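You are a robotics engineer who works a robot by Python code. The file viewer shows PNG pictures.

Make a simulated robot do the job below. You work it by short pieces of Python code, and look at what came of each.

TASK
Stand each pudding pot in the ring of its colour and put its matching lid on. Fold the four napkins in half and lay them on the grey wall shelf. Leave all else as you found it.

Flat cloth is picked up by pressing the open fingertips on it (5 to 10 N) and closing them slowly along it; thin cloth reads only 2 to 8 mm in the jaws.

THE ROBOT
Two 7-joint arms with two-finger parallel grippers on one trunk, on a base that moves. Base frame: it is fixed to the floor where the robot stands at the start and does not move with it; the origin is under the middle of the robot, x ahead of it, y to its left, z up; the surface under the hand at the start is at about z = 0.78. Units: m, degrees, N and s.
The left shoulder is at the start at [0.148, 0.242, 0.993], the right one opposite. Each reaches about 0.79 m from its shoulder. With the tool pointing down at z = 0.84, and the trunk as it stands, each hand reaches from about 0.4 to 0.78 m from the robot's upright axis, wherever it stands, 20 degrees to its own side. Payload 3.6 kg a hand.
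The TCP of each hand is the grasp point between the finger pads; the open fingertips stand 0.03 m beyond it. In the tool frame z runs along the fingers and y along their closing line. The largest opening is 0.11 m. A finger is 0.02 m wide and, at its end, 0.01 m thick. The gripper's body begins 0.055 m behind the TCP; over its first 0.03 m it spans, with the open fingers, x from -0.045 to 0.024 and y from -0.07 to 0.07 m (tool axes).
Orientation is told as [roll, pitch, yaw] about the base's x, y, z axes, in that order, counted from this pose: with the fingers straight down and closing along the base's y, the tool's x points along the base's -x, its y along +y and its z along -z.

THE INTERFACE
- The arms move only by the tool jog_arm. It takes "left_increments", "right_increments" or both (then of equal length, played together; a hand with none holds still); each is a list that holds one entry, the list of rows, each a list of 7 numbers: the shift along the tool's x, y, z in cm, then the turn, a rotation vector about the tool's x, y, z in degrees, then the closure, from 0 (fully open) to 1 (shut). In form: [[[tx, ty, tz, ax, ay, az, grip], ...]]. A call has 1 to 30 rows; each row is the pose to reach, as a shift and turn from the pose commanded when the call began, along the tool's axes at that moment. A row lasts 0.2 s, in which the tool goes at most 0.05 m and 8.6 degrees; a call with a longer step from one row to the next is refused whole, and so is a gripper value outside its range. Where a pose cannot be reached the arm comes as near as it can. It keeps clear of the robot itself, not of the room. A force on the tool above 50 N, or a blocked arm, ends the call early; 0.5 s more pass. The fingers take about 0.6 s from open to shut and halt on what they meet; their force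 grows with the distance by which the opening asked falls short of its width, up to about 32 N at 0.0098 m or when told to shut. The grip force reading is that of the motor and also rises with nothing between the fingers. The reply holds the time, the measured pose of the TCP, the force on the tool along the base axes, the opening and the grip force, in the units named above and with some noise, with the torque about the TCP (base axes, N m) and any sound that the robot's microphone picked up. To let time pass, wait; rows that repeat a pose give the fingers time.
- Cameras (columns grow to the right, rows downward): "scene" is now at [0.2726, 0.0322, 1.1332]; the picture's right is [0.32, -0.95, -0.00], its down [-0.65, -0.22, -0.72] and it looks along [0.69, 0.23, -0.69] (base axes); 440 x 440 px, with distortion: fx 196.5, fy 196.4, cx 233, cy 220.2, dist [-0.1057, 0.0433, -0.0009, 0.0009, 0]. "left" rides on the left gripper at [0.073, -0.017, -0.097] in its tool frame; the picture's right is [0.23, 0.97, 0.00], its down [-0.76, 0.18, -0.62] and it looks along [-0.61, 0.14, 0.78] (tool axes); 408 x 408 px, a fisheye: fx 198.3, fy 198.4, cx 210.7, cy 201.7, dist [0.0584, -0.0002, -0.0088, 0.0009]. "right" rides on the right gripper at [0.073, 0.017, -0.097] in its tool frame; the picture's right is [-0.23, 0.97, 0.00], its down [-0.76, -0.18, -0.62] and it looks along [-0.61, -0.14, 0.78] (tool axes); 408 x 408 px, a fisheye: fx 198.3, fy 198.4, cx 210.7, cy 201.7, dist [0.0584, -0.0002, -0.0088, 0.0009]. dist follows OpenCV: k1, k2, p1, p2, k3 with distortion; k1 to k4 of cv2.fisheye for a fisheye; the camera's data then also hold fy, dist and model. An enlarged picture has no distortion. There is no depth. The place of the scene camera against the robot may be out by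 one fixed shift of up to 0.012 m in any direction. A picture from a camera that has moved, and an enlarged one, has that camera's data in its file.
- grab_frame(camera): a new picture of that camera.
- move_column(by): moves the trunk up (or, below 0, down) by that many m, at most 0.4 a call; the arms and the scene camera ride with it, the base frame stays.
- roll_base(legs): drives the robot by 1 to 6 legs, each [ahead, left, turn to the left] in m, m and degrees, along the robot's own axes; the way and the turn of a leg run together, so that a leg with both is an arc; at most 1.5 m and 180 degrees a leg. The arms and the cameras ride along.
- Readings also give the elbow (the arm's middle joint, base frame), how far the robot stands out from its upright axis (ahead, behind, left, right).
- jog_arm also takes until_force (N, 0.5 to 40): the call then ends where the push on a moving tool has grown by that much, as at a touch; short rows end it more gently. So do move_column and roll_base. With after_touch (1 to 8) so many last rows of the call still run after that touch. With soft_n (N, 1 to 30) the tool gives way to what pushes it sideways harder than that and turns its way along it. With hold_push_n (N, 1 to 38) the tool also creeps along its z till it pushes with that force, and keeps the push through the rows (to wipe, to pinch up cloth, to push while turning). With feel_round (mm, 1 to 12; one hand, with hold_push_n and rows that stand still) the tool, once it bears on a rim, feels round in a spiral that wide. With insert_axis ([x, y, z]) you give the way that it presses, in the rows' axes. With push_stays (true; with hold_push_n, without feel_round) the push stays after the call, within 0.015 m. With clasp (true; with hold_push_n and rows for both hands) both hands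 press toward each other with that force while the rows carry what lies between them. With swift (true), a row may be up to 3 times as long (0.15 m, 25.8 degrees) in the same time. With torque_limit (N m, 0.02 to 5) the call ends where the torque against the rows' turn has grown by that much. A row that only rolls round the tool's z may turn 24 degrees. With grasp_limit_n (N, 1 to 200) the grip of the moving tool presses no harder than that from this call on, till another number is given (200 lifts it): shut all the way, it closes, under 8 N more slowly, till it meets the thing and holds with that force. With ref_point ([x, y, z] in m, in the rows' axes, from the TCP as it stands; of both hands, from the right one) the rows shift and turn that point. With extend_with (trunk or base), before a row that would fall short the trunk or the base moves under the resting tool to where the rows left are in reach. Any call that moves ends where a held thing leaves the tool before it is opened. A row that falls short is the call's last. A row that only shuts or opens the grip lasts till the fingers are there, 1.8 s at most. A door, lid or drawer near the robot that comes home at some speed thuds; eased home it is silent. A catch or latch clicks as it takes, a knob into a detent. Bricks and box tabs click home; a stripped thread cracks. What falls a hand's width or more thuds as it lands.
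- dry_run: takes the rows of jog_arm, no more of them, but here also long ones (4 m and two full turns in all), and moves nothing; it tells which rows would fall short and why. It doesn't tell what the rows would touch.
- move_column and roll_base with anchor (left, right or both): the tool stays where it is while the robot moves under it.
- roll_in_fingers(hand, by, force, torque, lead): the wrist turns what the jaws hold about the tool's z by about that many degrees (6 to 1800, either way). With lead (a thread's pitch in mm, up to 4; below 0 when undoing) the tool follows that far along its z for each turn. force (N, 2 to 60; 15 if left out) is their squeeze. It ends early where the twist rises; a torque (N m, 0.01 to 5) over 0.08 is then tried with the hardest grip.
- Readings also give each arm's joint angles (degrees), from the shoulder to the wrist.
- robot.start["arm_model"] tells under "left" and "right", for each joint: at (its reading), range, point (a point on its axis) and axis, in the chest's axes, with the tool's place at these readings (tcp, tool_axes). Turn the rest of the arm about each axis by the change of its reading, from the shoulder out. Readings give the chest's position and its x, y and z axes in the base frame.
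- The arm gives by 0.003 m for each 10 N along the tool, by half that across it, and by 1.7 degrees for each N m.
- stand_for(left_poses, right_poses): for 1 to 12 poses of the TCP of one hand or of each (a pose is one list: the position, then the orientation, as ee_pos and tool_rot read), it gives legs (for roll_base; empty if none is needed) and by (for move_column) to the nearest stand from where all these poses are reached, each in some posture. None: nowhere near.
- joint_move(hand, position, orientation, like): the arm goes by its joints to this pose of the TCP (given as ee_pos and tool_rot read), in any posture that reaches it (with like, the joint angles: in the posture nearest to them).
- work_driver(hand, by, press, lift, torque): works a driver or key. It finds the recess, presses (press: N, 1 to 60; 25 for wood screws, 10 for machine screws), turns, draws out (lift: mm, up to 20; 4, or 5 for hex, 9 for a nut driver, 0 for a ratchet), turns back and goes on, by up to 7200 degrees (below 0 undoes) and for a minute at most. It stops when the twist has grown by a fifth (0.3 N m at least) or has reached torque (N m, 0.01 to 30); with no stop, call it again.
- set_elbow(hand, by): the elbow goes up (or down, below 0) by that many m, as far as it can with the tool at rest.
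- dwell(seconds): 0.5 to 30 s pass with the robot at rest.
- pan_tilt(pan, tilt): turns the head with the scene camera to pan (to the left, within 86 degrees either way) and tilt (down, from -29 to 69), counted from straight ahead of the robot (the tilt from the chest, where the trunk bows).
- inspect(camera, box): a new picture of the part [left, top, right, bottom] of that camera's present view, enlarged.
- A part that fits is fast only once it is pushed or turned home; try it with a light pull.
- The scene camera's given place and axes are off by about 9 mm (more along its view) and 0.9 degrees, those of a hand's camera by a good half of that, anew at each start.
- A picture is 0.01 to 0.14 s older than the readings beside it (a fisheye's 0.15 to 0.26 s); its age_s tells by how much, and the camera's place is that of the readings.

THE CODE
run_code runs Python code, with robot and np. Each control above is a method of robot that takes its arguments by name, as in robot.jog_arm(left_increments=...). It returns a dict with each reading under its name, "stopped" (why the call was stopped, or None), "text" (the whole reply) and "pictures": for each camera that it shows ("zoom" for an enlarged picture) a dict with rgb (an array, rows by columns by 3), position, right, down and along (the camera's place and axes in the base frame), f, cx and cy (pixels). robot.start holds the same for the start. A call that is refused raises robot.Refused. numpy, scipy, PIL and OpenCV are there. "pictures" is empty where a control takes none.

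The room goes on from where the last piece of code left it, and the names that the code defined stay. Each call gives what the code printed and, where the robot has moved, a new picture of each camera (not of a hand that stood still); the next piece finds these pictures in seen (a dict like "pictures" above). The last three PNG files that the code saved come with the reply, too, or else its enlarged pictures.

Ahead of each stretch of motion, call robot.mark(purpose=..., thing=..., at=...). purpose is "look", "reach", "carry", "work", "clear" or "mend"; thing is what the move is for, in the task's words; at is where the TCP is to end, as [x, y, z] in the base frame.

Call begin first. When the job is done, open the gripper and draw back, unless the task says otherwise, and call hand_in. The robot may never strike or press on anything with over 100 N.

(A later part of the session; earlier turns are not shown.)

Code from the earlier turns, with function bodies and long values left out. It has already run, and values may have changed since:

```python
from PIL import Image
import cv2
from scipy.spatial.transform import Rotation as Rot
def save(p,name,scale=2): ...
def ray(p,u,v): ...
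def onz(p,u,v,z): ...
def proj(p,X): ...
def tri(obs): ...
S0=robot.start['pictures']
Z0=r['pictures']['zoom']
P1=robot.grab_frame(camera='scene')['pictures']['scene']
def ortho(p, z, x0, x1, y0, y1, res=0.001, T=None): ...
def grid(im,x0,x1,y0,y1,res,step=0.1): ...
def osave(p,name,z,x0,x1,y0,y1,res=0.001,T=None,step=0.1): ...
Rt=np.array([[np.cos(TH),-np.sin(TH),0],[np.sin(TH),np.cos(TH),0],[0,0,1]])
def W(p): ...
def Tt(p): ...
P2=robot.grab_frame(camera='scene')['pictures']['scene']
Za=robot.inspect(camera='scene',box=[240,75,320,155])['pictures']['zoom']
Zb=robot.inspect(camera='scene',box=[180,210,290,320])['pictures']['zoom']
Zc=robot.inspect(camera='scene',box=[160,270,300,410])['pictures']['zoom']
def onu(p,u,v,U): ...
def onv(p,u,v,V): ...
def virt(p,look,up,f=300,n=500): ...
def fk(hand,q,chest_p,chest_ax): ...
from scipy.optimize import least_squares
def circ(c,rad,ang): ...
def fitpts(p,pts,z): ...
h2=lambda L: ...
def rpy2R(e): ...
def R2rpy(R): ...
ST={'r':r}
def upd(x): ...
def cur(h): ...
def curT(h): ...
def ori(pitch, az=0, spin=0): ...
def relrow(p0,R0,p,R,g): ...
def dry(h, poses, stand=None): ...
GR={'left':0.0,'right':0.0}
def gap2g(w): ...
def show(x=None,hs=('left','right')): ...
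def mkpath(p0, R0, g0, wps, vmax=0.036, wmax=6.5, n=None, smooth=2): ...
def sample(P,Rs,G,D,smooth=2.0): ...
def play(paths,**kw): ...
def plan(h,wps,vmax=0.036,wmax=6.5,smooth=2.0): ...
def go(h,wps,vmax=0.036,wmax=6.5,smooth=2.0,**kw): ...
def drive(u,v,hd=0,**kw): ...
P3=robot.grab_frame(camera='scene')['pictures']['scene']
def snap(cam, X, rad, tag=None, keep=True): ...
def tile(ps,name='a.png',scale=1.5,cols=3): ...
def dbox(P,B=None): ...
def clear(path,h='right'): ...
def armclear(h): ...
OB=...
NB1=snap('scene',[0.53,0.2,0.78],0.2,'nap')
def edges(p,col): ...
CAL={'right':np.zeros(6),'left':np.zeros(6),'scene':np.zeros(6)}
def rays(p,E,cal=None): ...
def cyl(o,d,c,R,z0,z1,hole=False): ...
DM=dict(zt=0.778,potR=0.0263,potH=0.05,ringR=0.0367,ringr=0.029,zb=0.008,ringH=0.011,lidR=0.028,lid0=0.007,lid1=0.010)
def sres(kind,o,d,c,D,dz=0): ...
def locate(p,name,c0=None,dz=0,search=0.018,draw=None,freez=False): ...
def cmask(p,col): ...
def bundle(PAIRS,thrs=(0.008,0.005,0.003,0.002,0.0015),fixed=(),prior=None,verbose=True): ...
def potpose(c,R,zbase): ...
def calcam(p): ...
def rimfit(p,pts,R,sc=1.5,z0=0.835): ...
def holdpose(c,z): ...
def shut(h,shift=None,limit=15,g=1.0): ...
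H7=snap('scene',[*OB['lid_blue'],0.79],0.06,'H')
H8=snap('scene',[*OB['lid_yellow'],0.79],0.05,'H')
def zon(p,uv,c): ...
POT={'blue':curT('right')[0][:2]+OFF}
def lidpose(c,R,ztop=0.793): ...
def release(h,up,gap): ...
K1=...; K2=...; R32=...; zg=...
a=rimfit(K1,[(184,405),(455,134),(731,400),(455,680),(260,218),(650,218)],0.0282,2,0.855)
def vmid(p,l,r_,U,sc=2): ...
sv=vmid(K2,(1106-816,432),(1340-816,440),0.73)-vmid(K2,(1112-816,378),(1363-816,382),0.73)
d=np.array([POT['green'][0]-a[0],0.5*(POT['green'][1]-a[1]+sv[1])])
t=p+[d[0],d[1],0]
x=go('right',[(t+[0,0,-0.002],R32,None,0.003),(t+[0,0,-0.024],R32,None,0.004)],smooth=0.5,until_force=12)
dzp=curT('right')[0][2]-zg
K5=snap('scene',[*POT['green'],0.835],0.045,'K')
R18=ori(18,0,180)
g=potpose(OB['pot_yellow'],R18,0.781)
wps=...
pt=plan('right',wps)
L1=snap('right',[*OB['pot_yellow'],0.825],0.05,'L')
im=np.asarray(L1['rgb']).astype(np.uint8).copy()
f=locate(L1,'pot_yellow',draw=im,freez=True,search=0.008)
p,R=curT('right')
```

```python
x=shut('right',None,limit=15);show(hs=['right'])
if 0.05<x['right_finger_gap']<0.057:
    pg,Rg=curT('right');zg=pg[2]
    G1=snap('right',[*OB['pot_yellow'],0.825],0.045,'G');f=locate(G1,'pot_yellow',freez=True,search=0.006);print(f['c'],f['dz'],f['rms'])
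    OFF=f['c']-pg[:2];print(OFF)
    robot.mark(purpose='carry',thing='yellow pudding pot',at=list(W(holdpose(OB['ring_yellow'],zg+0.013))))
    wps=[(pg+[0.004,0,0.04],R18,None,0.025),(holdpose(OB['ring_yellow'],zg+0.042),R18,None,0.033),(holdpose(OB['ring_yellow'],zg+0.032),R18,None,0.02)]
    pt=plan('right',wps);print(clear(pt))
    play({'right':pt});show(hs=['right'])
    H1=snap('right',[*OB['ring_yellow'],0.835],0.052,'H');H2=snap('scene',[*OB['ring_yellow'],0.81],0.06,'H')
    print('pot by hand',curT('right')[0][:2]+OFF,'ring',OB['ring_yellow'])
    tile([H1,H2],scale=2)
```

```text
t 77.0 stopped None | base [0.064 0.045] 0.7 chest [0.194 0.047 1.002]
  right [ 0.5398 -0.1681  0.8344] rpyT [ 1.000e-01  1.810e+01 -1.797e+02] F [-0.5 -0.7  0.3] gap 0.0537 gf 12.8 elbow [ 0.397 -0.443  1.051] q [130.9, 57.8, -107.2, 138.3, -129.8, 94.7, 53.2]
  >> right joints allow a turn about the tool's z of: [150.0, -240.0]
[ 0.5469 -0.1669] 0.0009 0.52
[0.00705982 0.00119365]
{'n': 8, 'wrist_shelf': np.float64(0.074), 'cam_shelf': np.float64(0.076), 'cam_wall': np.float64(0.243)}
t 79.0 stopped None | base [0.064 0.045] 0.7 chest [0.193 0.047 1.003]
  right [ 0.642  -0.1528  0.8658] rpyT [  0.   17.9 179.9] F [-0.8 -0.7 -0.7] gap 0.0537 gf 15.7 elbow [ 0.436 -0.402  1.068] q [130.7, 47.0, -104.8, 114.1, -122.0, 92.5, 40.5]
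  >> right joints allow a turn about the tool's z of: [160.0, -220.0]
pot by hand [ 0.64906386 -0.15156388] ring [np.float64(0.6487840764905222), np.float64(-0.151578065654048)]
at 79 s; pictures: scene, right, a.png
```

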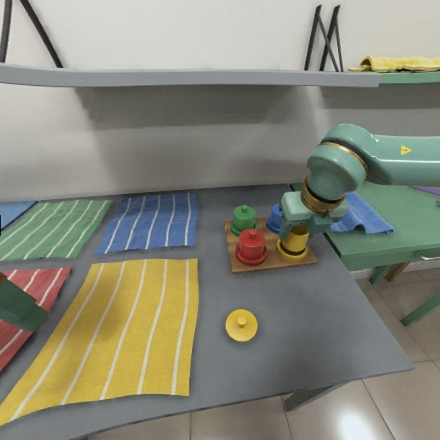

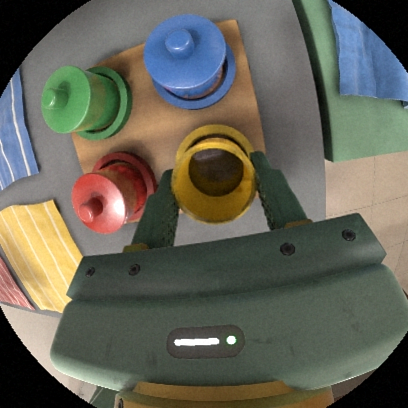

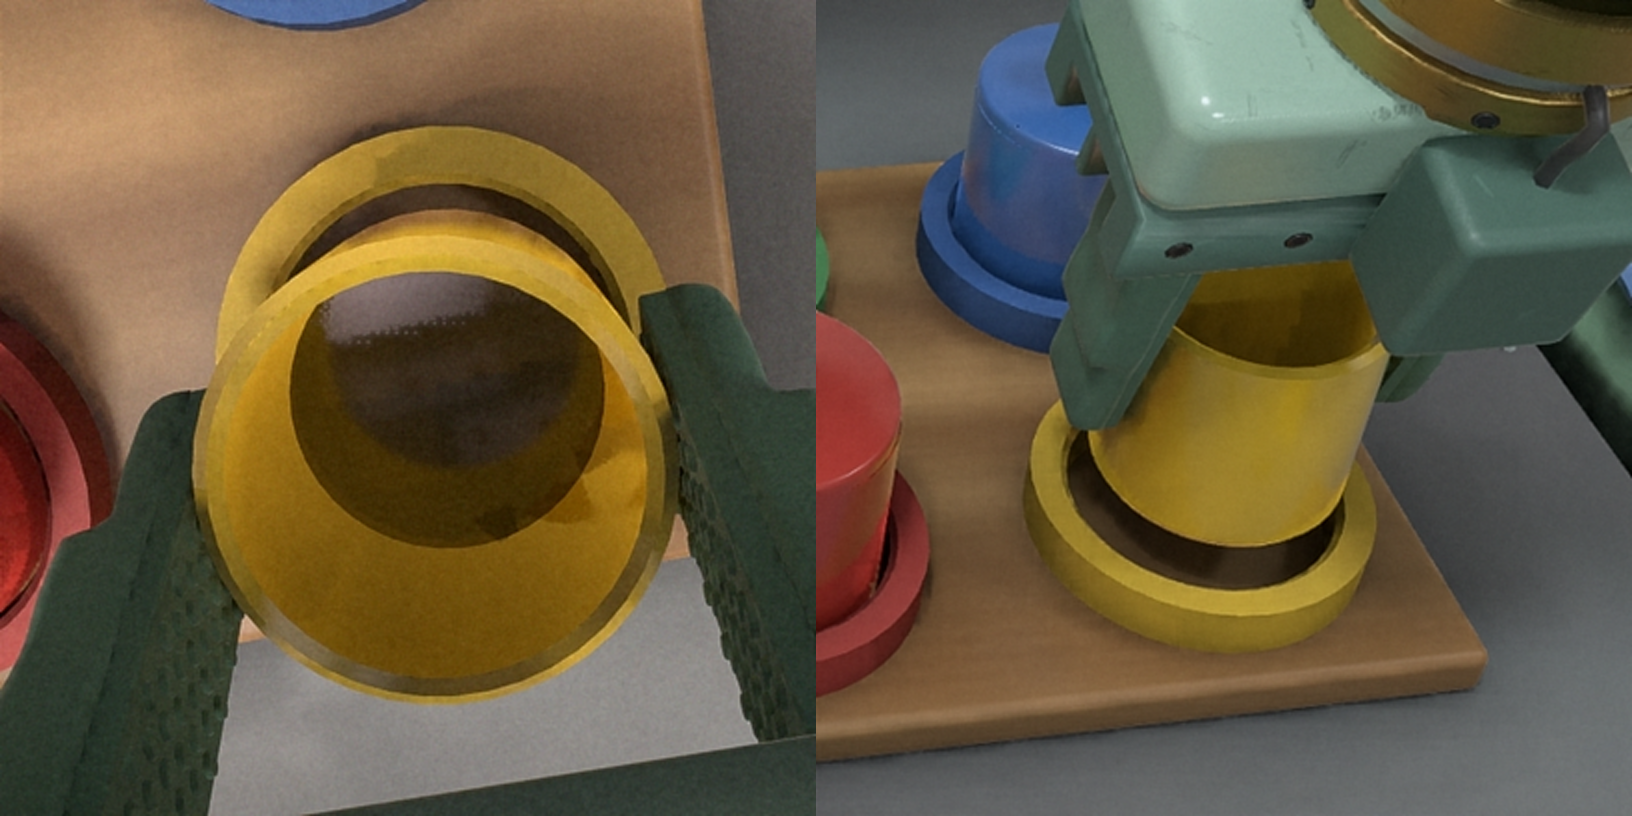

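```python
a=rimfit(H1,[(193,470),(678,470),(436,235),(436,705)],0.027,2,0.86);c=rimfit(H1,[(217,340),(270,205),(445,126),(600,185),(664,285)],0.0372,2,0.80);print(a,c)
d=(c[:2]+np.array(OB['ring_yellow']))/2-a[:2];print(d)
p,R=curT('right');t=p+[d[0],d[1],0]
x=go('right',[(t+[0,0,-0.004],R18,None,0.004),(t+[0,0,-0.025],R18,None,0.005)],smooth=0.5,until_force=5);show(hs=['right'])
dzp=curT('right')[0][2]-zg;print('above pick height',dzp)
POT['yellow']=a[:2]+curT('right')[0][:2]-p[:2];print(POT)
if x['stopped'] and dzp<0.016:
    p,R=curT('right')
    robot.mark(purpose='clear',thing='yellow pudding pot',at=list(W(p+[0,0,0.04])))
    release('right',0,0.070)
    g=lidpose(OB['lid_yellow'],R18,0.792);print(g)
    robot.mark(purpose='reach',thing='yellow lid',at=list(W(g)))
    wps=[(p+[-0.008,0,0.04],R18,None,0.025),([0.56,-0.115,0.885],R18,gap2g(0.06)),(g+[0.004,-0.006,0.03],R18,gap2g(0.045)),(g+[0,0,0.001],R18,None,0.015)]
    dr=dry('right',[w[:2] for w in wps])['text'];print(dr)
    if 'every row' in dr:
        pt=plan('right',wps);print(clear(pt))
        play({'right':pt});show(hs=['right'])
        I1=snap('right',[*OB['lid_yellow'],0.795],0.04,'I');im=np.asarray(I1['rgb']).astype(np.uint8).copy()
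        f=locate(I1,'lid_yellow',draw=im,freez=True,search=0.008);print({k:v for k,v in f.items() if k!='E'},OB['lid_yellow'])
        p,R=curT('right');print('in tool',R.T@(np.array([*f['c'],0.80])-p))
        I3=snap('scene',[*POT['yellow'],0.815],0.06,'I')
        tile([im,I3],scale=2)
```

```text
[ 0.6482 -0.1518  0.8618] [ 0.6496 -0.151   0.8005]
[0.00099204 0.00051097]
t 80.8 stopped stopped in row 6 (right hand): the force on the tool changed by as much as was asked; the commanded pose now lies on the row's line, as far along as the tool got | base [0.064 0.045] 0.7 chest [0.193 0.047 1.003]
  right [ 0.6425 -0.1519  0.8467] rpyT [  0.   17.9 179.9] F [-0.6 -0.8 -0.9] gap 0.0537 gf 15.2 elbow [ 0.44  -0.401  1.058] q [128.2, 46.8, -105.3, 114.4, -124.0, 90.7, 42.3]
  >> right joints allow a turn about the tool's z of: [160.0, -220.0]
  >> stopped in row 6 (right hand): the force on the tool changed by as much as was asked; the commanded pose now lies on the row's line, as far along as the tool got
above pick height 0.012299999999999978
{'blue': array([ 0.74014265, -0.14904436]), 'green': array([ 0.73827022, -0.04908389]), 'red': array([ 0.6465, -0.0505]), 'yellow': array([ 0.64870542, -0.15091425])}
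[ 0.48047117 -0.00404696  0.82562187]
every row is in reach
{'n': 12, 'wrist_shelf': np.float64(0.077), 'cam_shelf': np.float64(0.068), 'cam_wall': np.float64(0.243)}
t 84.2 stopped None | base [0.064 0.045] 0.7 chest [0.193 0.047 1.003]
  right [ 0.4803 -0.0042  0.8261] rpyT [ 1.000e-01  1.840e+01 -1.798e+02] F [ 0.  -1.2  2. ] gap 0.0456 gf 0.3 elbow [ 0.508 -0.273  1.069] q [125.9, 20.1, -99.9, 135.5, -131.9, 102.3, 84.6]
  >> right joints allow a turn about the tool's z of: [110.0, -280.0]
{'c': array([ 0.4878, -0.0025]), 'dz': np.float64(-0.0049), 'n': 259, 'rms': 0.41} [np.float64(0.4866515081480728), np.float64(-0.004046961651149565)]
in tool [-0.00113613 -0.0017503   0.02712527]
at 84 s; pictures: scene, right, a.png
```

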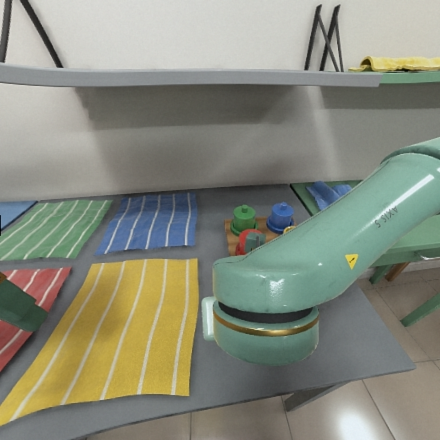

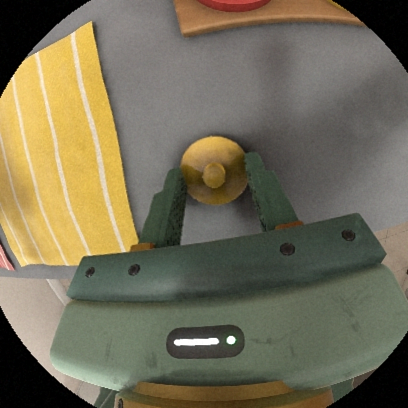

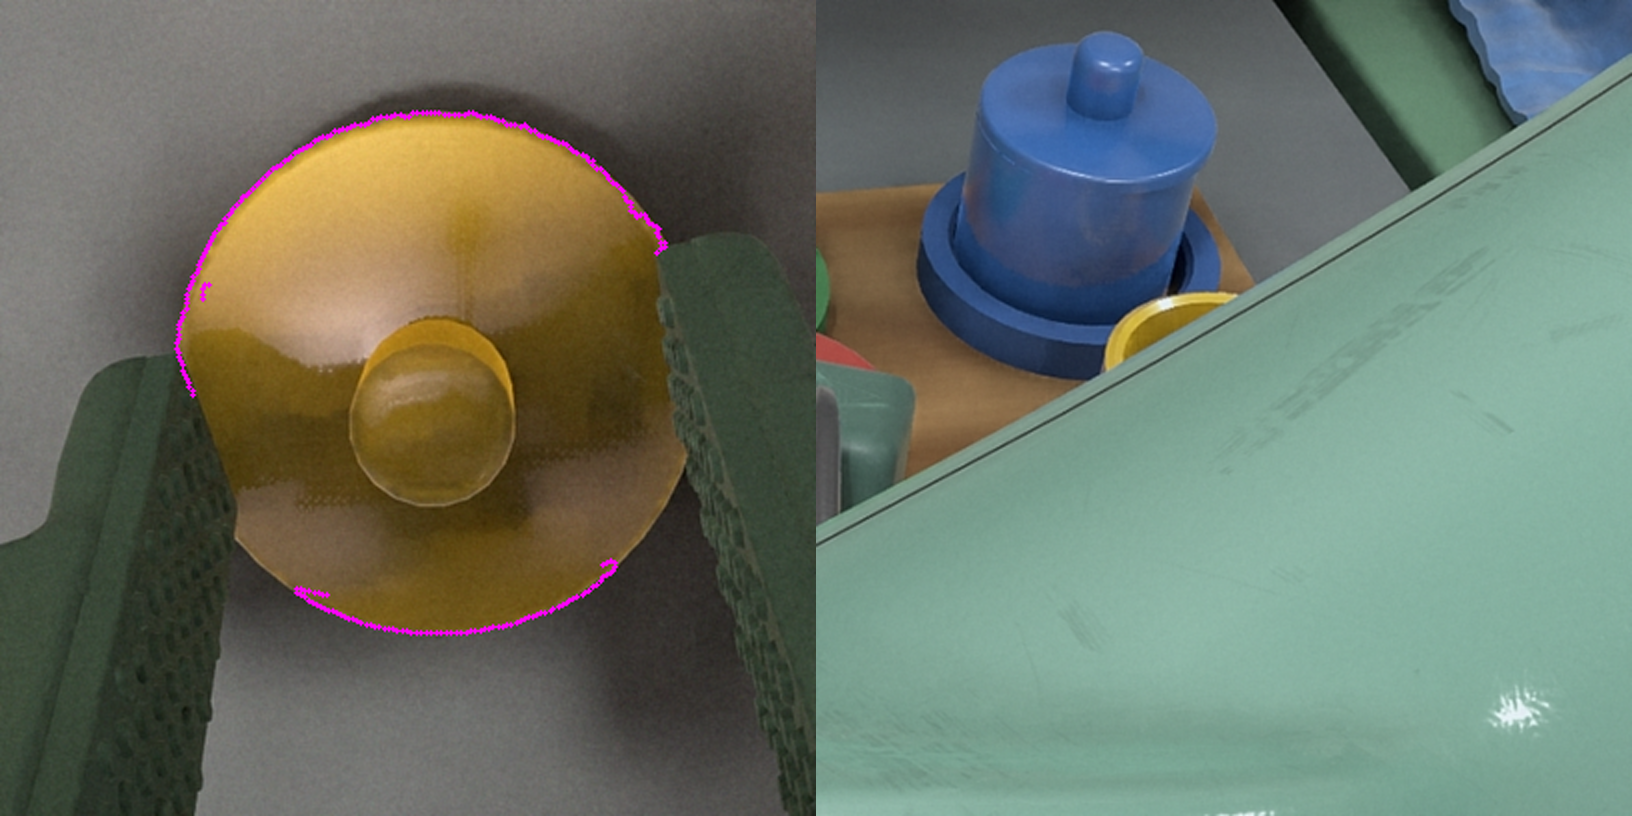

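```python
x=shut('right',None,limit=28);show(hs=['right'])
if 0.010<x['right_finger_gap']<0.02:
    pg,Rg=curT('right');zg=pg[2]
    J1=snap('right',[*OB['lid_yellow'],0.795],0.04,'J');f=locate(J1,'lid_yellow',freez=True,search=0.006);print(f['c'],f['dz'],f['rms'])
    OFF=f['c']-pg[:2];print(OFF)
    zs=zg+0.0565
    robot.mark(purpose='carry',thing='yellow lid',at=list(W(holdpose(POT['yellow'],zs))))
    wps=[(pg+[0.008,-0.012,0.04],R18,None,0.028),([0.575,-0.125,zs+0.02],R18,None),(holdpose(POT['yellow'],zs+0.02),R18,None,0.03),(holdpose(POT['yellow'],zs+0.014),R18,None,0.01)]
    pt=plan('right',wps);print(clear(pt))
    play({'right':pt});show(hs=['right']);print(armclear('right'))
    K1=snap('right',[*POT['yellow'],0.855],0.044,'K');K2=snap('scene',[*POT['yellow'],0.835],0.05,'K')
    print('lid by hand',curT('right')[0][:2]+OFF,POT['yellow'])
    tile([K1,K2],scale=2)
```

```text
t 85.3 stopped None | base [0.064 0.045] 0.7 chest [0.193 0.047 1.003]
  right [ 0.48   -0.0043  0.8274] rpyT [ 1.000e-01  1.830e+01 -1.798e+02] F [-1.6 -1.   4.5] gap 0.0143 gf 25.9 elbow [ 0.507 -0.273  1.07 ] q [125.9, 20.2, -99.7, 135.6, -131.7, 102.3, 84.5]
  >> right joints allow a turn about the tool's z of: [110.0, -280.0]
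[ 0.4883 -0.003 ] -0.0019 0.43
[0.00832677 0.00132416]
{'n': 11, 'wrist_shelf': np.float64(0.063), 'cam_shelf': np.float64(0.048), 'cam_wall': np.float64(0.244)}
t 88.0 stopped None | base [0.064 0.045] 0.7 chest [0.192 0.047 1.004]
  right [ 0.6412 -0.1517  0.8961] rpyT [  0.2  17.8 179.9] F [-0.5 -0.5 -0.2] gap 0.0143 gf 25.7 elbow [ 0.434 -0.399  1.082] q [133.7, 46.4, -103.2, 112.9, -119.7, 96.2, 37.5]
  >> right joints allow a turn about the tool's z of: [160.0, -210.0]
0.063
lid by hand [ 0.649508   -0.15042195] [ 0.64870542 -0.15091425]
at 88 s; pictures: scene, right, a.png
```

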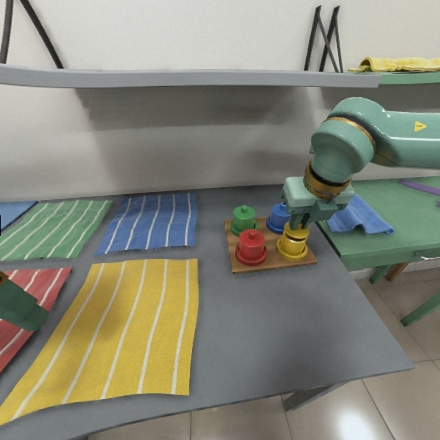

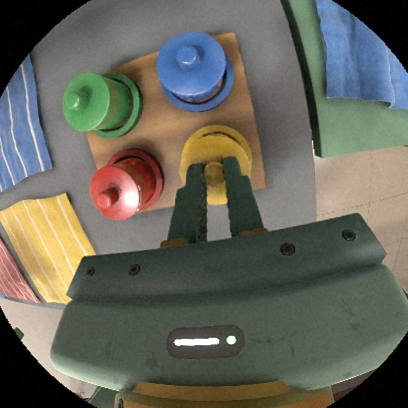

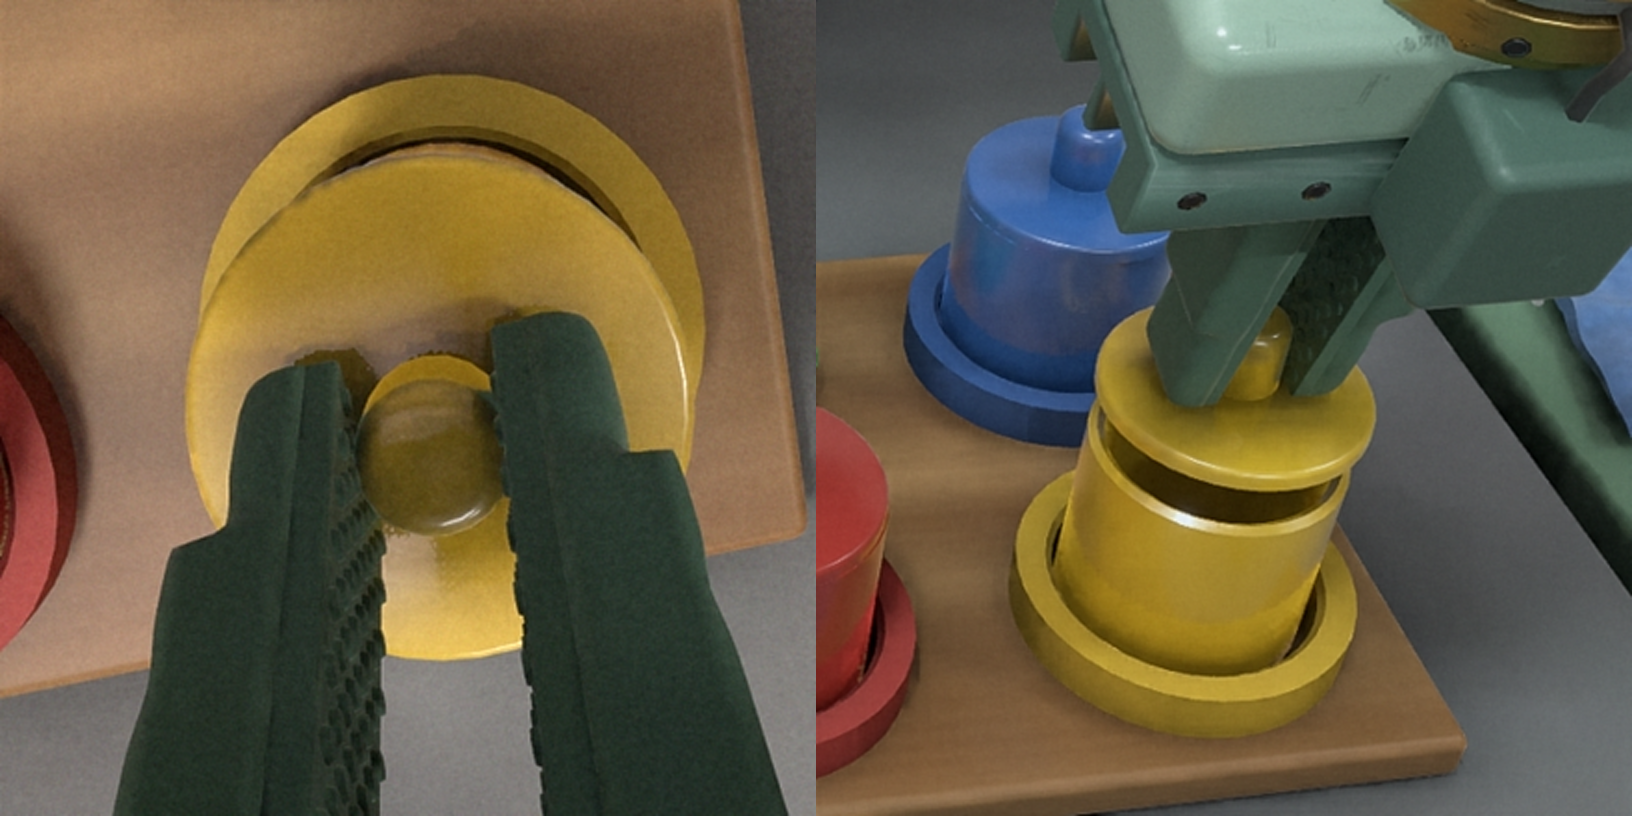

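```python
a=rimfit(K1,[(186,410),(440,153),(694,400),(440,660),(270,220),(610,220)],0.0282,2,0.855);c=rimfit(K1,[(200,310),(270,150),(445,74),(620,140),(704,310)],0.0372,2,0.80);print('lid',a,'ring',c)
p,R=curT('right');d=(POT['yellow']+c[:2]+[0,0.0005])/2-a[:2];print(d);t=p+[d[0],d[1],0]
x=go('right',[(t+[0,0,-0.002],R18,None,0.003),(t+[0,0,-0.022],R18,None,0.004)],smooth=0.5,until_force=12);show(hs=['right'])
dzp=curT('right')[0][2]-zg;print('above pick height',dzp)
K5=snap('scene',[*POT['yellow'],0.835],0.045,'K')
if dzp<0.0585:
    robot.mark(purpose='clear',thing='yellow lid',at=list(W(curT('right')[0]+[0,0,0.03])))
    release('right',0,0.04)
PS=dict(robot.grab_frame(camera='scene')['pictures']['scene'],cam='scene');PL=dict(robot.grab_frame(camera='left')['pictures']['left'],cam='left');PR=dict(robot.grab_frame(camera='right')['pictures']['right'],cam='right')
K6=snap('scene',[0.69,-0.1,0.825],0.1,'K')
tile([K5,K6],scale=2)
```

```text
lid [ 0.649  -0.1507  0.8575] ring [ 0.6485 -0.1503  0.8028]
[-0.00039729  0.00034287]
t 90.0 stopped stopped in row 7 (right hand): the force on the tool changed by as much as was asked; the commanded pose now lies on the row's line, as far along as the tool got | base [0.064 0.045] 0.7 chest [0.192 0.047 1.004]
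  right [ 0.6406 -0.1516  0.8829] rpyT [  -0.4   18.3 -179.8] F [-0.4 -1.   2.3] gap 0.0143 gf 25.7 elbow [ 0.434 -0.403  1.074] q [131.7, 47.1, -103.1, 114.0, -121.1, 94.3, 38.9]
  >> right joints allow a turn about the tool's z of: [160.0, -220.0]
  >> stopped in row 7 (right hand): the force on the tool changed by as much as was asked; the commanded pose now lies on the row's line, as far along as the tool got
above pick height 0.055499999999999994
at 91 s; pictures: scene, right, a.png
```

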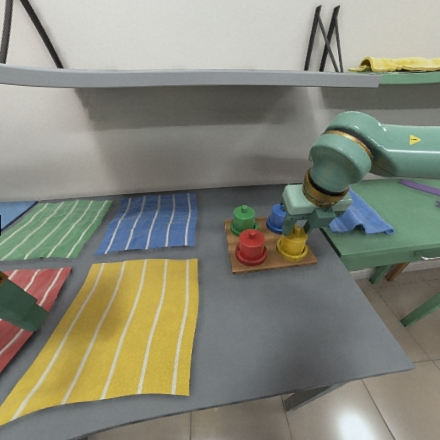

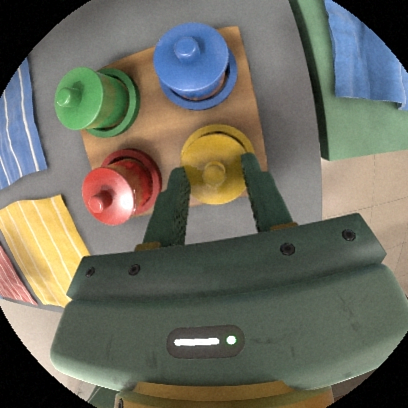

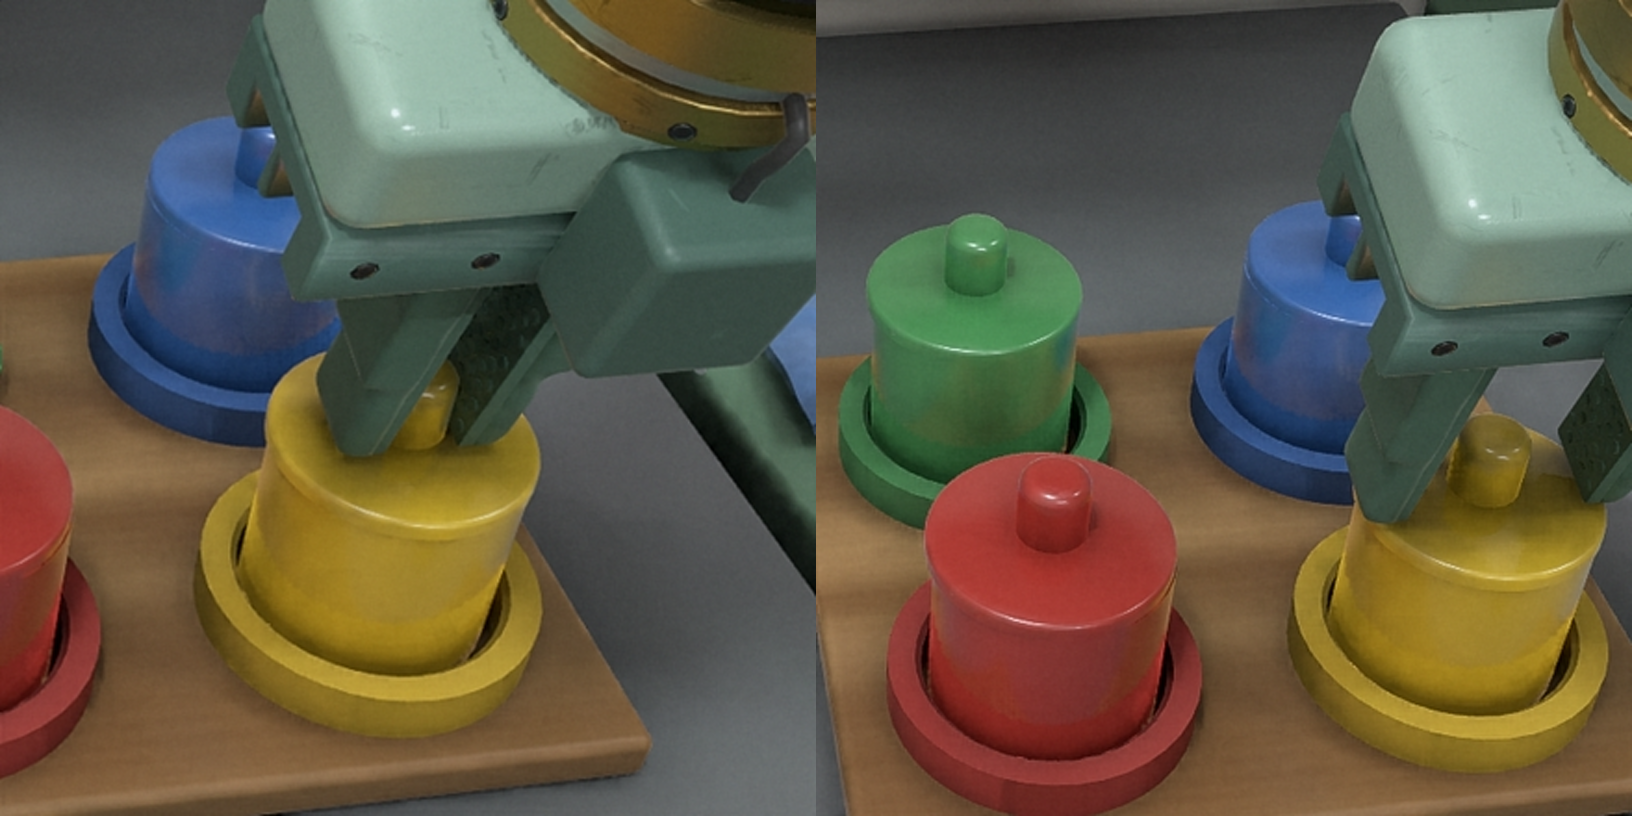

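```python
for p_ in (Z0,Zb,Zc,Za,P1,P2,P3,S0['scene']): p_['cam']='scene'
OB0=dict(OB);OB0.update({'pot_red':[0.928,-0.067],'lid_blue':[0.849,-0.015],'lid_green':[0.4515,-0.155],'lid_yellow':[0.4878,-0.003],'pot_blue':[0.535,-0.089],'pot_yellow':[0.5457,-0.167]})
SP=[(Z0,list(OB0)),(Zb,['ring_red','ring_green','ring_blue','ring_yellow','lid_blue','lid_red','pot_red','pot_green']),(Zc,['ring_red','ring_yellow','pot_blue','pot_yellow','lid_green','lid_yellow']),(NB1,['ring_red','ring_green','lid_yellow','lid_blue','lid_red']),(H8,['lid_yellow']),(H7,['lid_blue','ring_green'])]
items=[(p_,nm,edges(p_,nm.split('_')[1])) for p_,ns in SP for nm in ns]
def rs(p_,nm,E,cal):
    o,d=rays(p_,E,cal);return sres(nm.split('_')[0],o,d,np.array(OB0[nm]),DM)
cal=np.array([0,0,0,0.014,0,0.])
for thr in(0.015,0.01,0.006,0.004,0.0025):
    sel=[(p_,nm,E[abs(rs(p_,nm,E,cal))<thr]) for p_,nm,E in items];sel=[s for s in sel if len(s[2])>10]
    def f_(c):
        rr=np.concatenate([rs(p_,nm,E,c)/0.001 for p_,nm,E in sel]);return np.concatenate([np.sign(rr)*np.sqrt(np.log1p(rr**2/4)*4)*0.25,c[:3]/0.007,c[3:]/0.012])
    cal=least_squares(f_,cal,x_scale=0.001).x
    print(thr,np.round(cal[:3],4),np.round(np.degrees(cal[3:]),2),sum(len(s[2]) for s in sel),np.round(np.std(np.concatenate([rs(*s,cal) for s in sel]))*1000,2))
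CAL['scene']=cal
ZT=0.782
def otab(p,z,u0,u1,v0,v1,res=0.001,step=0.1): return grid(ortho(calcam(p),z,u0,u1,v0,v1,res,W),u0,u1,v0,v1,res,step)
def pz(p,u,v,z): return np.round(Tt(onz(calcam(p),u,v,z)),4)
Image.fromarray(otab(PS,ZT,0.33,1.02,-0.3,0.75)).save('a.png')
Image.fromarray(otab(PL,ZT,0.33,1.02,-0.3,0.75)).save('b.png')
q=calcam(Za);print('wall',pz(Zb,634/2,104/2,ZT),pz(Zb,0,135/2,ZT),'front',pz(P2,349.5,405,ZT),pz(S0['scene'],353,325,ZT))
for U in(0.97,0.98):
    b=onu(q,125,303.5,U);print('shelf back',b,'front',onv(q,320,335,b[1]),Tt(onz(q,320,335,b[2])))
print('shelf corner',Tt(tri([(q,320,335),(calcam(S0['scene']),354,45.5),(calcam(PS),380,76)])[0]))
print('legs',pz(S0['scene'],266,376,0),pz(S0['scene'],273,378,0),pz(S0['scene'],97,376,0),pz(S0['scene'],100,356,0),pz(P1,139,411,0),pz(P1,145,403,0))
```

```text
0.015 [-0.0004 -0.0035  0.0042] [ 0.75  0.18 -0.68] 4404 2.23
0.01 [-0.0004 -0.0035  0.0042] [ 0.75  0.19 -0.68] 4364 1.78
0.006 [-0.0005 -0.0034  0.0041] [ 0.76  0.19 -0.68] 4277 1.4
0.004 [-0.0005 -0.0033  0.0041] [ 0.77  0.19 -0.68] 4223 1.29
0.0025 [-0.0005 -0.0038  0.004 ] [ 0.73  0.19 -0.71] 3952 1.06
wall [ 0.9827 -0.2631  0.782 ] [0.9781 0.0667 0.782 ] front [ 0.3864 -0.2651  0.782 ] [ 0.389 -0.266  0.782]
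shelf back [ 0.97       -0.24354281  1.14109114] front [ 0.67348627 -0.24354281  1.14090947] [ 0.67041868 -0.24215851  1.14109114]
shelf back [ 0.98       -0.2460986   1.14075838] front [ 0.67914988 -0.2460986   1.14057404] [ 0.67603742 -0.24469405  1.14075838]
shelf corner [ 0.69724427 -0.25245311  1.13889654]
legs [ 0.4163 -0.2211  0.    ] [ 0.4086 -0.2533  0.    ] [0.3993 0.5754 0.    ] [0.4767 0.6024 0.    ] [0.3963 0.5858 0.    ] [0.4282 0.5873 0.    ]
at 91 s; pictures: a.png, b.png
```

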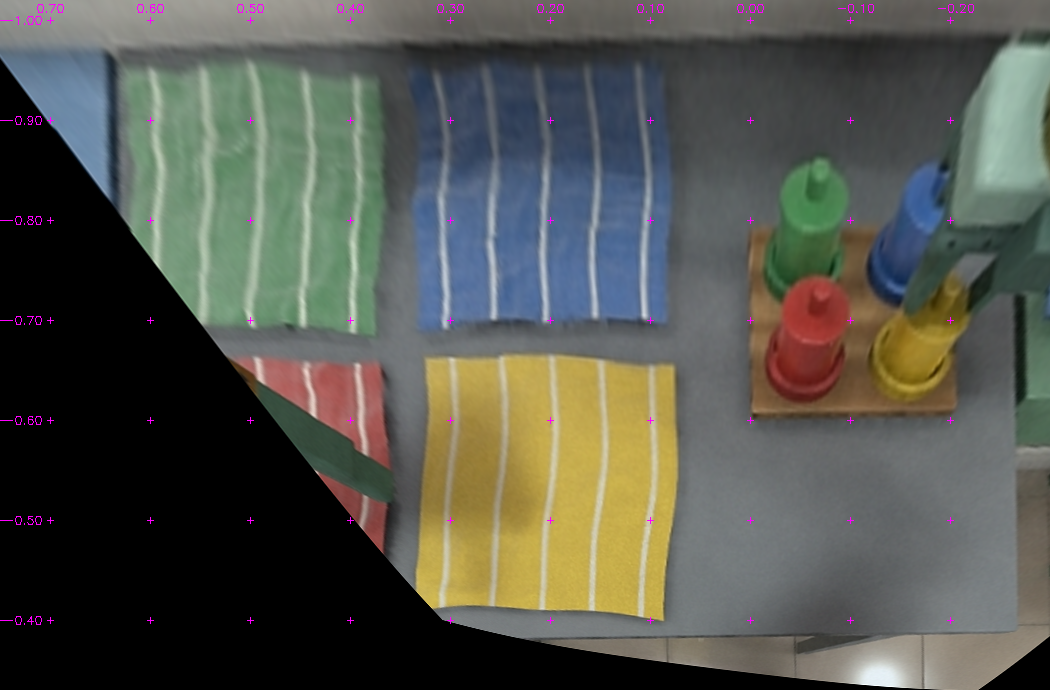

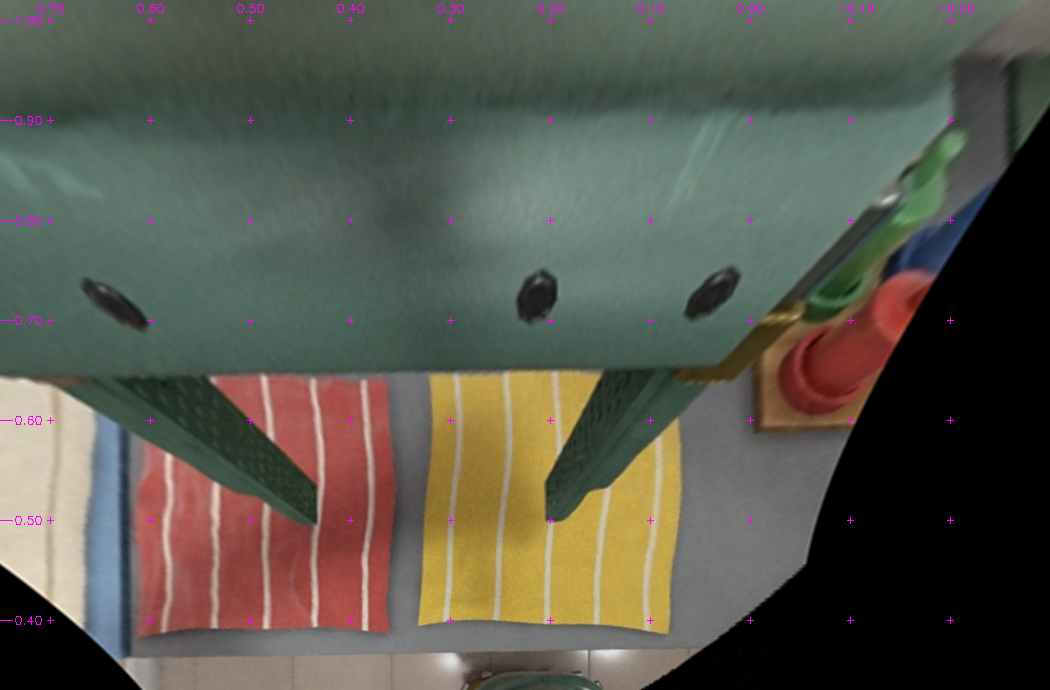

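```python
def pose6(p,R): return [float(a) for a in list(W(p))+list(R2rpy(Rt@R))]
def sf(L,Rr):
    s=robot.stand_for(left_poses=[pose6(*a) for a in L],right_poses=[pose6(*a) for a in Rr])
    if s.get('legs') is None: return s['text']
    x,y,a=ST['r']['robot x, y, heading'];P=Tt([x,y,0])[:2];a=np.radians(a-18.4)
    for l in s['legs']:
        P=P+np.array([[np.cos(a),-np.sin(a)],[np.sin(a),np.cos(a)]])@l[:2];a+=np.radians(l[2])
    return np.round(P,3),round(np.degrees(a),1),s['by']
for vs in(0.2,):
  for pit in(35,50):
    for U in(0.80,0.93):
        print(vs,pit,U,sf([([U,vs+0.095,1.26],ori(pit,0,-90)),([U-0.1,vs+0.095,1.17],ori(pit,0,-90))],[([U,vs-0.095,1.26],ori(pit,0,-90)),([U-0.1,vs-0.095,1.17],ori(pit,0,-90))]))
def dry2(PL_,PR_,stand=None,dz=0):
    x=ST['r']['robot x, y, heading'];args={}
    for h,poses in(('left',PL_),('right',PR_)):
        p0,R0=cur(h);rows=[]
        for p,R in poses:
            p=np.array(p,float)-[0,0,dz]
            if stand is None: pb,Rb=W(p),Rt@R
            else:
                A=Rot.from_euler('z',x[2]-stand[2],degrees=True).as_matrix();pb=A@(p-np.array([stand[0],stand[1],0]))+np.array([x[0],x[1],0]);Rb=A@R
            rows.append(relrow(p0,R0,pb,Rb,0.5))
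        args[h+'_increments']=[rows]
    return robot.dry_run(**args)['text']
for sp in(-90,90):
    Lp=[([0.53,0.35,0.90],ori(0,0,-45)),([0.53,0.30,0.81],ori(0,0,-90)),([0.53,0.30,0.98],ori(0,0,-90)),([0.82,0.30,0.81],ori(0,0,-90))]
    Rq=[([0.56,0.05,0.90],ori(0,0,-135 if sp<0 else 135)),([0.53,0.11,0.81],ori(0,0,sp)),([0.53,0.11,0.98],ori(0,0,sp)),([0.82,0.11,0.81],ori(0,0,sp))]
    print(sp,dry2(Lp,Rq,(0.12,0.2,0)))
```

```text
0.2 35 0.8 (array([0.288, 0.123]), np.float64(0.7), 0.2)
0.2 35 0.93 (array([0.287, 0.198]), np.float64(0.7), 0.2)
0.2 50 0.8 (array([0.212, 0.197]), np.float64(0.7), 0.1)
0.2 50 0.93 (array([0.287, 0.198]), np.float64(0.7), 0.2)
-90 every row is in reach
90 every row is in reach
at 91 s; pictures: scene
```

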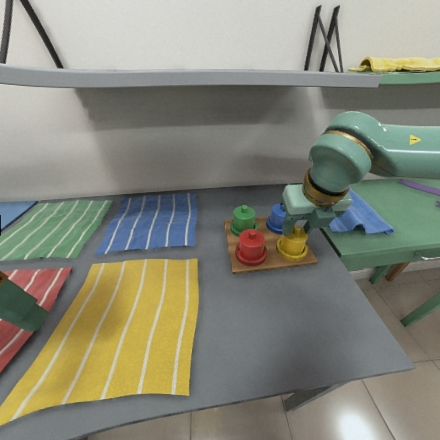

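```python
def two(seq,vs,sp,half=0.095):
    return [([u,vs+half,z],ori(pt_,0,-90)) for u,z,pt_ in seq],[([u,vs-half,z],ori(pt_,0,sp)) for u,z,pt_ in seq]
seq=[(0.53,0.95,0),(0.53,0.81,0),(0.53,1.0,0),(0.56,1.3,25),(0.7,1.3,45),(0.92,1.28,45),(0.90,1.23,45),(0.81,1.165,45),(0.7,1.25,45)]
for sp in(-90,90):
  for u0 in(0.17,0.2,0.23):
   for vs in(0.2,0.05):
    Lp,Rq=two(seq,vs,sp)
    Lp=[([0.53,0.35,1.15],ori(0,0,-45))]+Lp;Rq=[([0.56,0.0,1.15],ori(0,0,-135 if sp<0 else 135))]+Rq
    print(sp,u0,vs,dry2(Lp,Rq,(u0+0.02-0.148,0.2,0),dz=0.28)[:420].replace('(1 is at the shoulder)',''))
```

```text
-90 0.17 0.2 left hand would fall short: row 7, 8 (row 7: the arm is stretched; short by 0.028 m and 0.0 degrees; another posture of the arm reaches the last pose; with extend_with the robot looks for a place from which the rows are in reach)
right hand would fall short: row 7, 8 (row 7: the arm is stretched; short by 0.031 m and 0.0 degrees; another posture of the arm reaches the last pose; with extend_with the robot looks for a
-90 0.17 0.05 left hand would fall short: row 7, 8, 9 (row 7: joint 2 at its end ; short by 0.09 m and 0.0 degrees; another posture of the arm reaches the last pose; with extend_with the robot looks for a place from which the rows are in reach)
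right hand would fall short: row 7 (row 7: the arm is stretched; short by 0.011 m and 0.0 degrees; another posture of the arm reaches the last pose; with extend_with t
-90 0.2 0.2 every row is in reach
-90 0.2 0.05 left hand would fall short: row 7, 8 (row 7: joint 2 at its end ; short by 0.06 m and 0.0 degrees; another posture of the arm reaches the last pose; with extend_with the robot looks for a place from which the rows are in reach)
-90 0.23 0.2 every row is in reach
-90 0.23 0.05 left hand would fall short: row 7, 8 (row 7: joint 2 at its end ; short by 0.029 m and 0.0 degrees; another posture of the arm reaches the last pose; with extend_with the robot looks for a place from which the rows are in reach)
90 0.17 0.2 left hand would fall short: row 7, 8 (row 7: the arm is stretched; short by 0.028 m and 0.0 degrees; another posture of the arm reaches the last pose; with extend_with the robot looks for a place from which the rows are in reach)
right hand would fall short: row 7, 8 (row 7: the arm is stretched; short by 0.031 m and 0.0 degrees; another posture of the arm reaches the last pose; with extend_with the robot looks for a
90 0.17 0.05 left hand would fall short: row 7, 8, 9 (row 7: joint 2 at its end ; short by 0.09 m and 0.0 degrees; another posture of the arm reaches the last pose; with extend_with the robot looks for a place from which the rows are in reach)
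right hand would fall short: row 7 (row 7: the arm is stretched; short by 0.011 m and 0.0 degrees; another posture of the arm reaches the last pose; with extend_with t
90 0.2 0.2 every row is in reach
90 0.2 0.05 left hand would fall short: row 7, 8 (row 7: joint 2 at its end ; short by 0.06 m and 0.0 degrees; another posture of the arm reaches the last pose; with extend_with the robot looks for a place from which the rows are in reach)
90 0.23 0.2 every row is in reach
90 0.23 0.05 left hand would fall short: row 7, 8 (row 7: joint 2 at its end ; short by 0.029 m and 0.0 degrees; another posture of the arm reaches the last pose; with extend_with the robot looks for a place from which the rows are in reach)
at 91 s; pictures: scene
```

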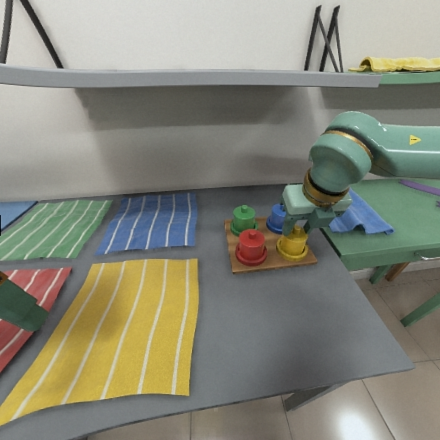

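```python
def go2(wl,wr,vmax=0.036,wmax=7.0,smooth=2.0,run=True,**kw):
    A=mkpath(*curT('left'),GR['left'],wl,vmax,wmax);B=mkpath(*curT('right'),GR['right'],wr,vmax,wmax)
    D=list(np.maximum(A[3],B[3]))
    paths={'left':sample(*A[:3],D,smooth),'right':sample(*B[:3],D,smooth)}
    if not run: return paths
    return play(paths,**kw)
def drypaths(paths):
    args={}
    for h,pt in paths.items():
        b=curT(h);st=int(np.ceil(len(pt)/30));sub=pt[::-1][::st][::-1];args[h+'_increments']=[[relrow(*b,p,R,g) for p,R,g in sub]]
    return robot.dry_run(**args)['text'].replace('(1 is at the shoulder)','')
RL0=ori(0,0,-90);RR0=ori(0,0,90);GO=gap2g(0.05)
p,R=curT('right');pl,Rl_=curT('left')
robot.mark(purpose='reach',thing='yellow napkin',at=list(W([0.532,0.11,0.812])))
paths=go2([(pl+[0.005,0,-0.005],ori(0,0,-10),0.1),([0.50,0.30,0.91],ori(0,0,-45),0.3),([0.53,0.30,0.88],RL0,GO)],
          [(p+[-0.008,0,0.03],R,None,0.018),([0.57,-0.11,0.915],ori(8,0,140),GO),([0.535,-0.05,0.89],RR0,GO)],run=False)
dr=drypaths(paths);print(dr,clear(paths['right']))
if 'every row' in dr:
    play(paths);show()
    drive(0.075,0.205,0,anchor='left');show()
    upd(robot.pan_tilt(pan=0,tilt=58))
```

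```text
every row is in reach {'n': 17, 'wrist_shelf': np.float64(0.068), 'cam_shelf': np.float64(0.042), 'cam_wall': np.float64(0.246)}
t 94.8 stopped None | base [0.064 0.045] 0.7 chest [0.192 0.047 1.005]
  left [0.5298 0.3003 0.8802] rpyT [ -0.2  -0.1 -89.8] F [-0.4 -0.4 -0.1] gap 0.0507 gf 0.1 elbow [0.38  0.547 1.042] q [125.1, 60.4, -91.9, 124.9, 140.9, -116.2, 13.4]
  right [ 0.5359 -0.0494  0.8902] rpyT [ 0.2  0.3 89.7] F [-0.  -0.1  0.4] gap 0.0503 gf 0.0 elbow [ 0.487 -0.333  1.057] q [122.6, 31.9, -87.2, 116.7, -114.9, 115.0, 138.1]
  >> left joints allow a turn about the tool's z of: [220.0, -180.0]
  >> right joints allow a turn about the tool's z of: [60.0, -310.0]
t 98.7 stopped None | base [0.077 0.205] 0.0 chest [0.204 0.204 1.004]
  left [0.5291 0.2991 0.8798] rpyT [ -0.1   0.2 -89.8] F [-0.1 -0.4 -0.4] gap 0.0507 gf 0.0 elbow [0.492 0.586 1.074] q [126.9, 32.0, -93.0, 120.9, 138.5, -106.6, 32.4]
  right [0.5465 0.104  0.8894] rpyT [ 0.2  0.3 89.1] F [ 0.2 -0.2  0.6] gap 0.0503 gf 0.0 elbow [ 0.495 -0.178  1.056] q [122.5, 31.9, -87.2, 116.9, -115.0, 114.9, 138.2]
at 100 s; pictures: scene, right, left
```

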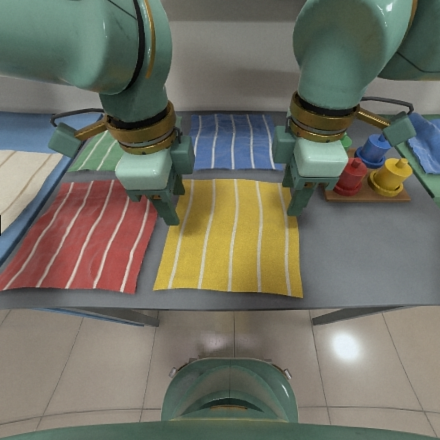

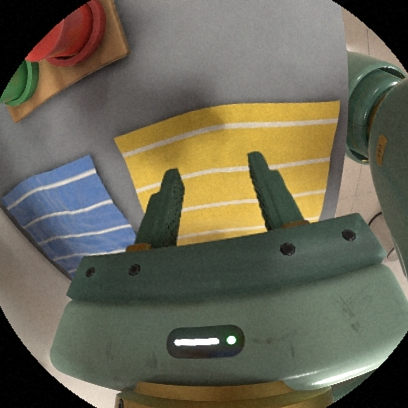

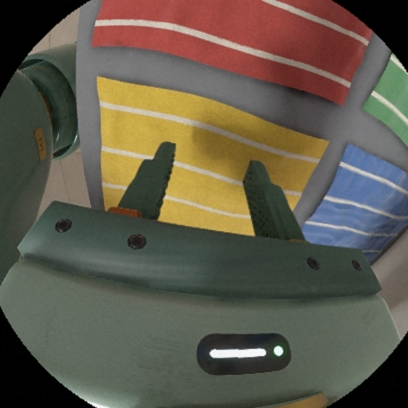

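```python
def grab(c):
    p=dict(robot.grab_frame(camera=c)['pictures'][c]);p['cam']=c
    if c!='scene': p['tool']=cur(c);p['gap']=ST['r'][c+'_finger_gap']
    return p
def zoom(c,box):
    p=dict(robot.inspect(camera=c,box=box)['pictures']['zoom']);p['cam']=c
    if c!='scene': p['tool']=cur(c);p['gap']=ST['r'][c+'_finger_gap']
    return p
QS,QL,QR=grab('scene'),grab('left'),grab('right')
TL=zoom('left',[140,110,290,260]);TR=zoom('right',[140,110,290,260])
ims=[]
for p_ in(TL,TR):
    im=cv2.resize(np.asarray(p_['rgb']).astype(np.uint8),None,fx=2,fy=2,interpolation=cv2.INTER_CUBIC);p,R=p_['tool']
    uv=(proj(calcam(p_),[p+R@[a,b*p_['gap']/2,0.03] for b in(-1,1) for a in(-0.01,0.01)])+0.5)*2-0.5;print(np.round(uv))
    for q in uv: cv2.circle(im,(int(q[0]),int(q[1])),3,(255,0,0),-1)
    ims.append(im)
Image.fromarray(np.hstack(ims)).save('a.png')
Image.fromarray(np.hstack([otab(p_,0.784,0.36,0.72,0.03,0.40,0.0006,0.05) for p_ in(QL,QS,QR)])).save('b.png')
for z in(0.1,0.25): print('base',z,[Tt(onz(calcam(QS),u,v,z)).round(3)-[0.077,0.205,0] for u,v in[(163,415),(298,415),(230,358),(173,373),(289,374)]])
print('trunk',[[Tt(onz(calcam(QS),230,v,z)).round(3)[0]-0.077 for z in(0.4,0.6,0.78,0.9,1.0)] for v in(398,420)])
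```

```text
[[206. 396.]
 [223. 278.]
 [522. 458.]
 [564. 351.]]
[[263. 443.]
 [223. 333.]
 [581. 384.]
 [569. 264.]]
base 0.1 [array([0.004, 0.261, 0.1  ]), array([ 0.007, -0.265,  0.1  ]), array([0.195, 0.003, 0.1  ]), array([0.135, 0.244, 0.1  ]), array([ 0.136, -0.249,  0.1  ])]
base 0.25 [array([0.042, 0.223, 0.25 ]), array([ 0.044, -0.226,  0.25 ]), array([0.204, 0.002, 0.25 ]), array([0.154, 0.208, 0.25 ]), array([ 0.154, -0.212,  0.25 ])]
trunk [[np.float64(0.117), np.float64(0.15700000000000003), np.float64(0.193), np.float64(0.21799999999999997), np.float64(0.238)], [np.float64(0.071), np.float64(0.12400000000000001), np.float64(0.172), np.float64(0.20400000000000001), np.float64(0.22999999999999998)]]
at 100 s; pictures: a.png, b.png
```

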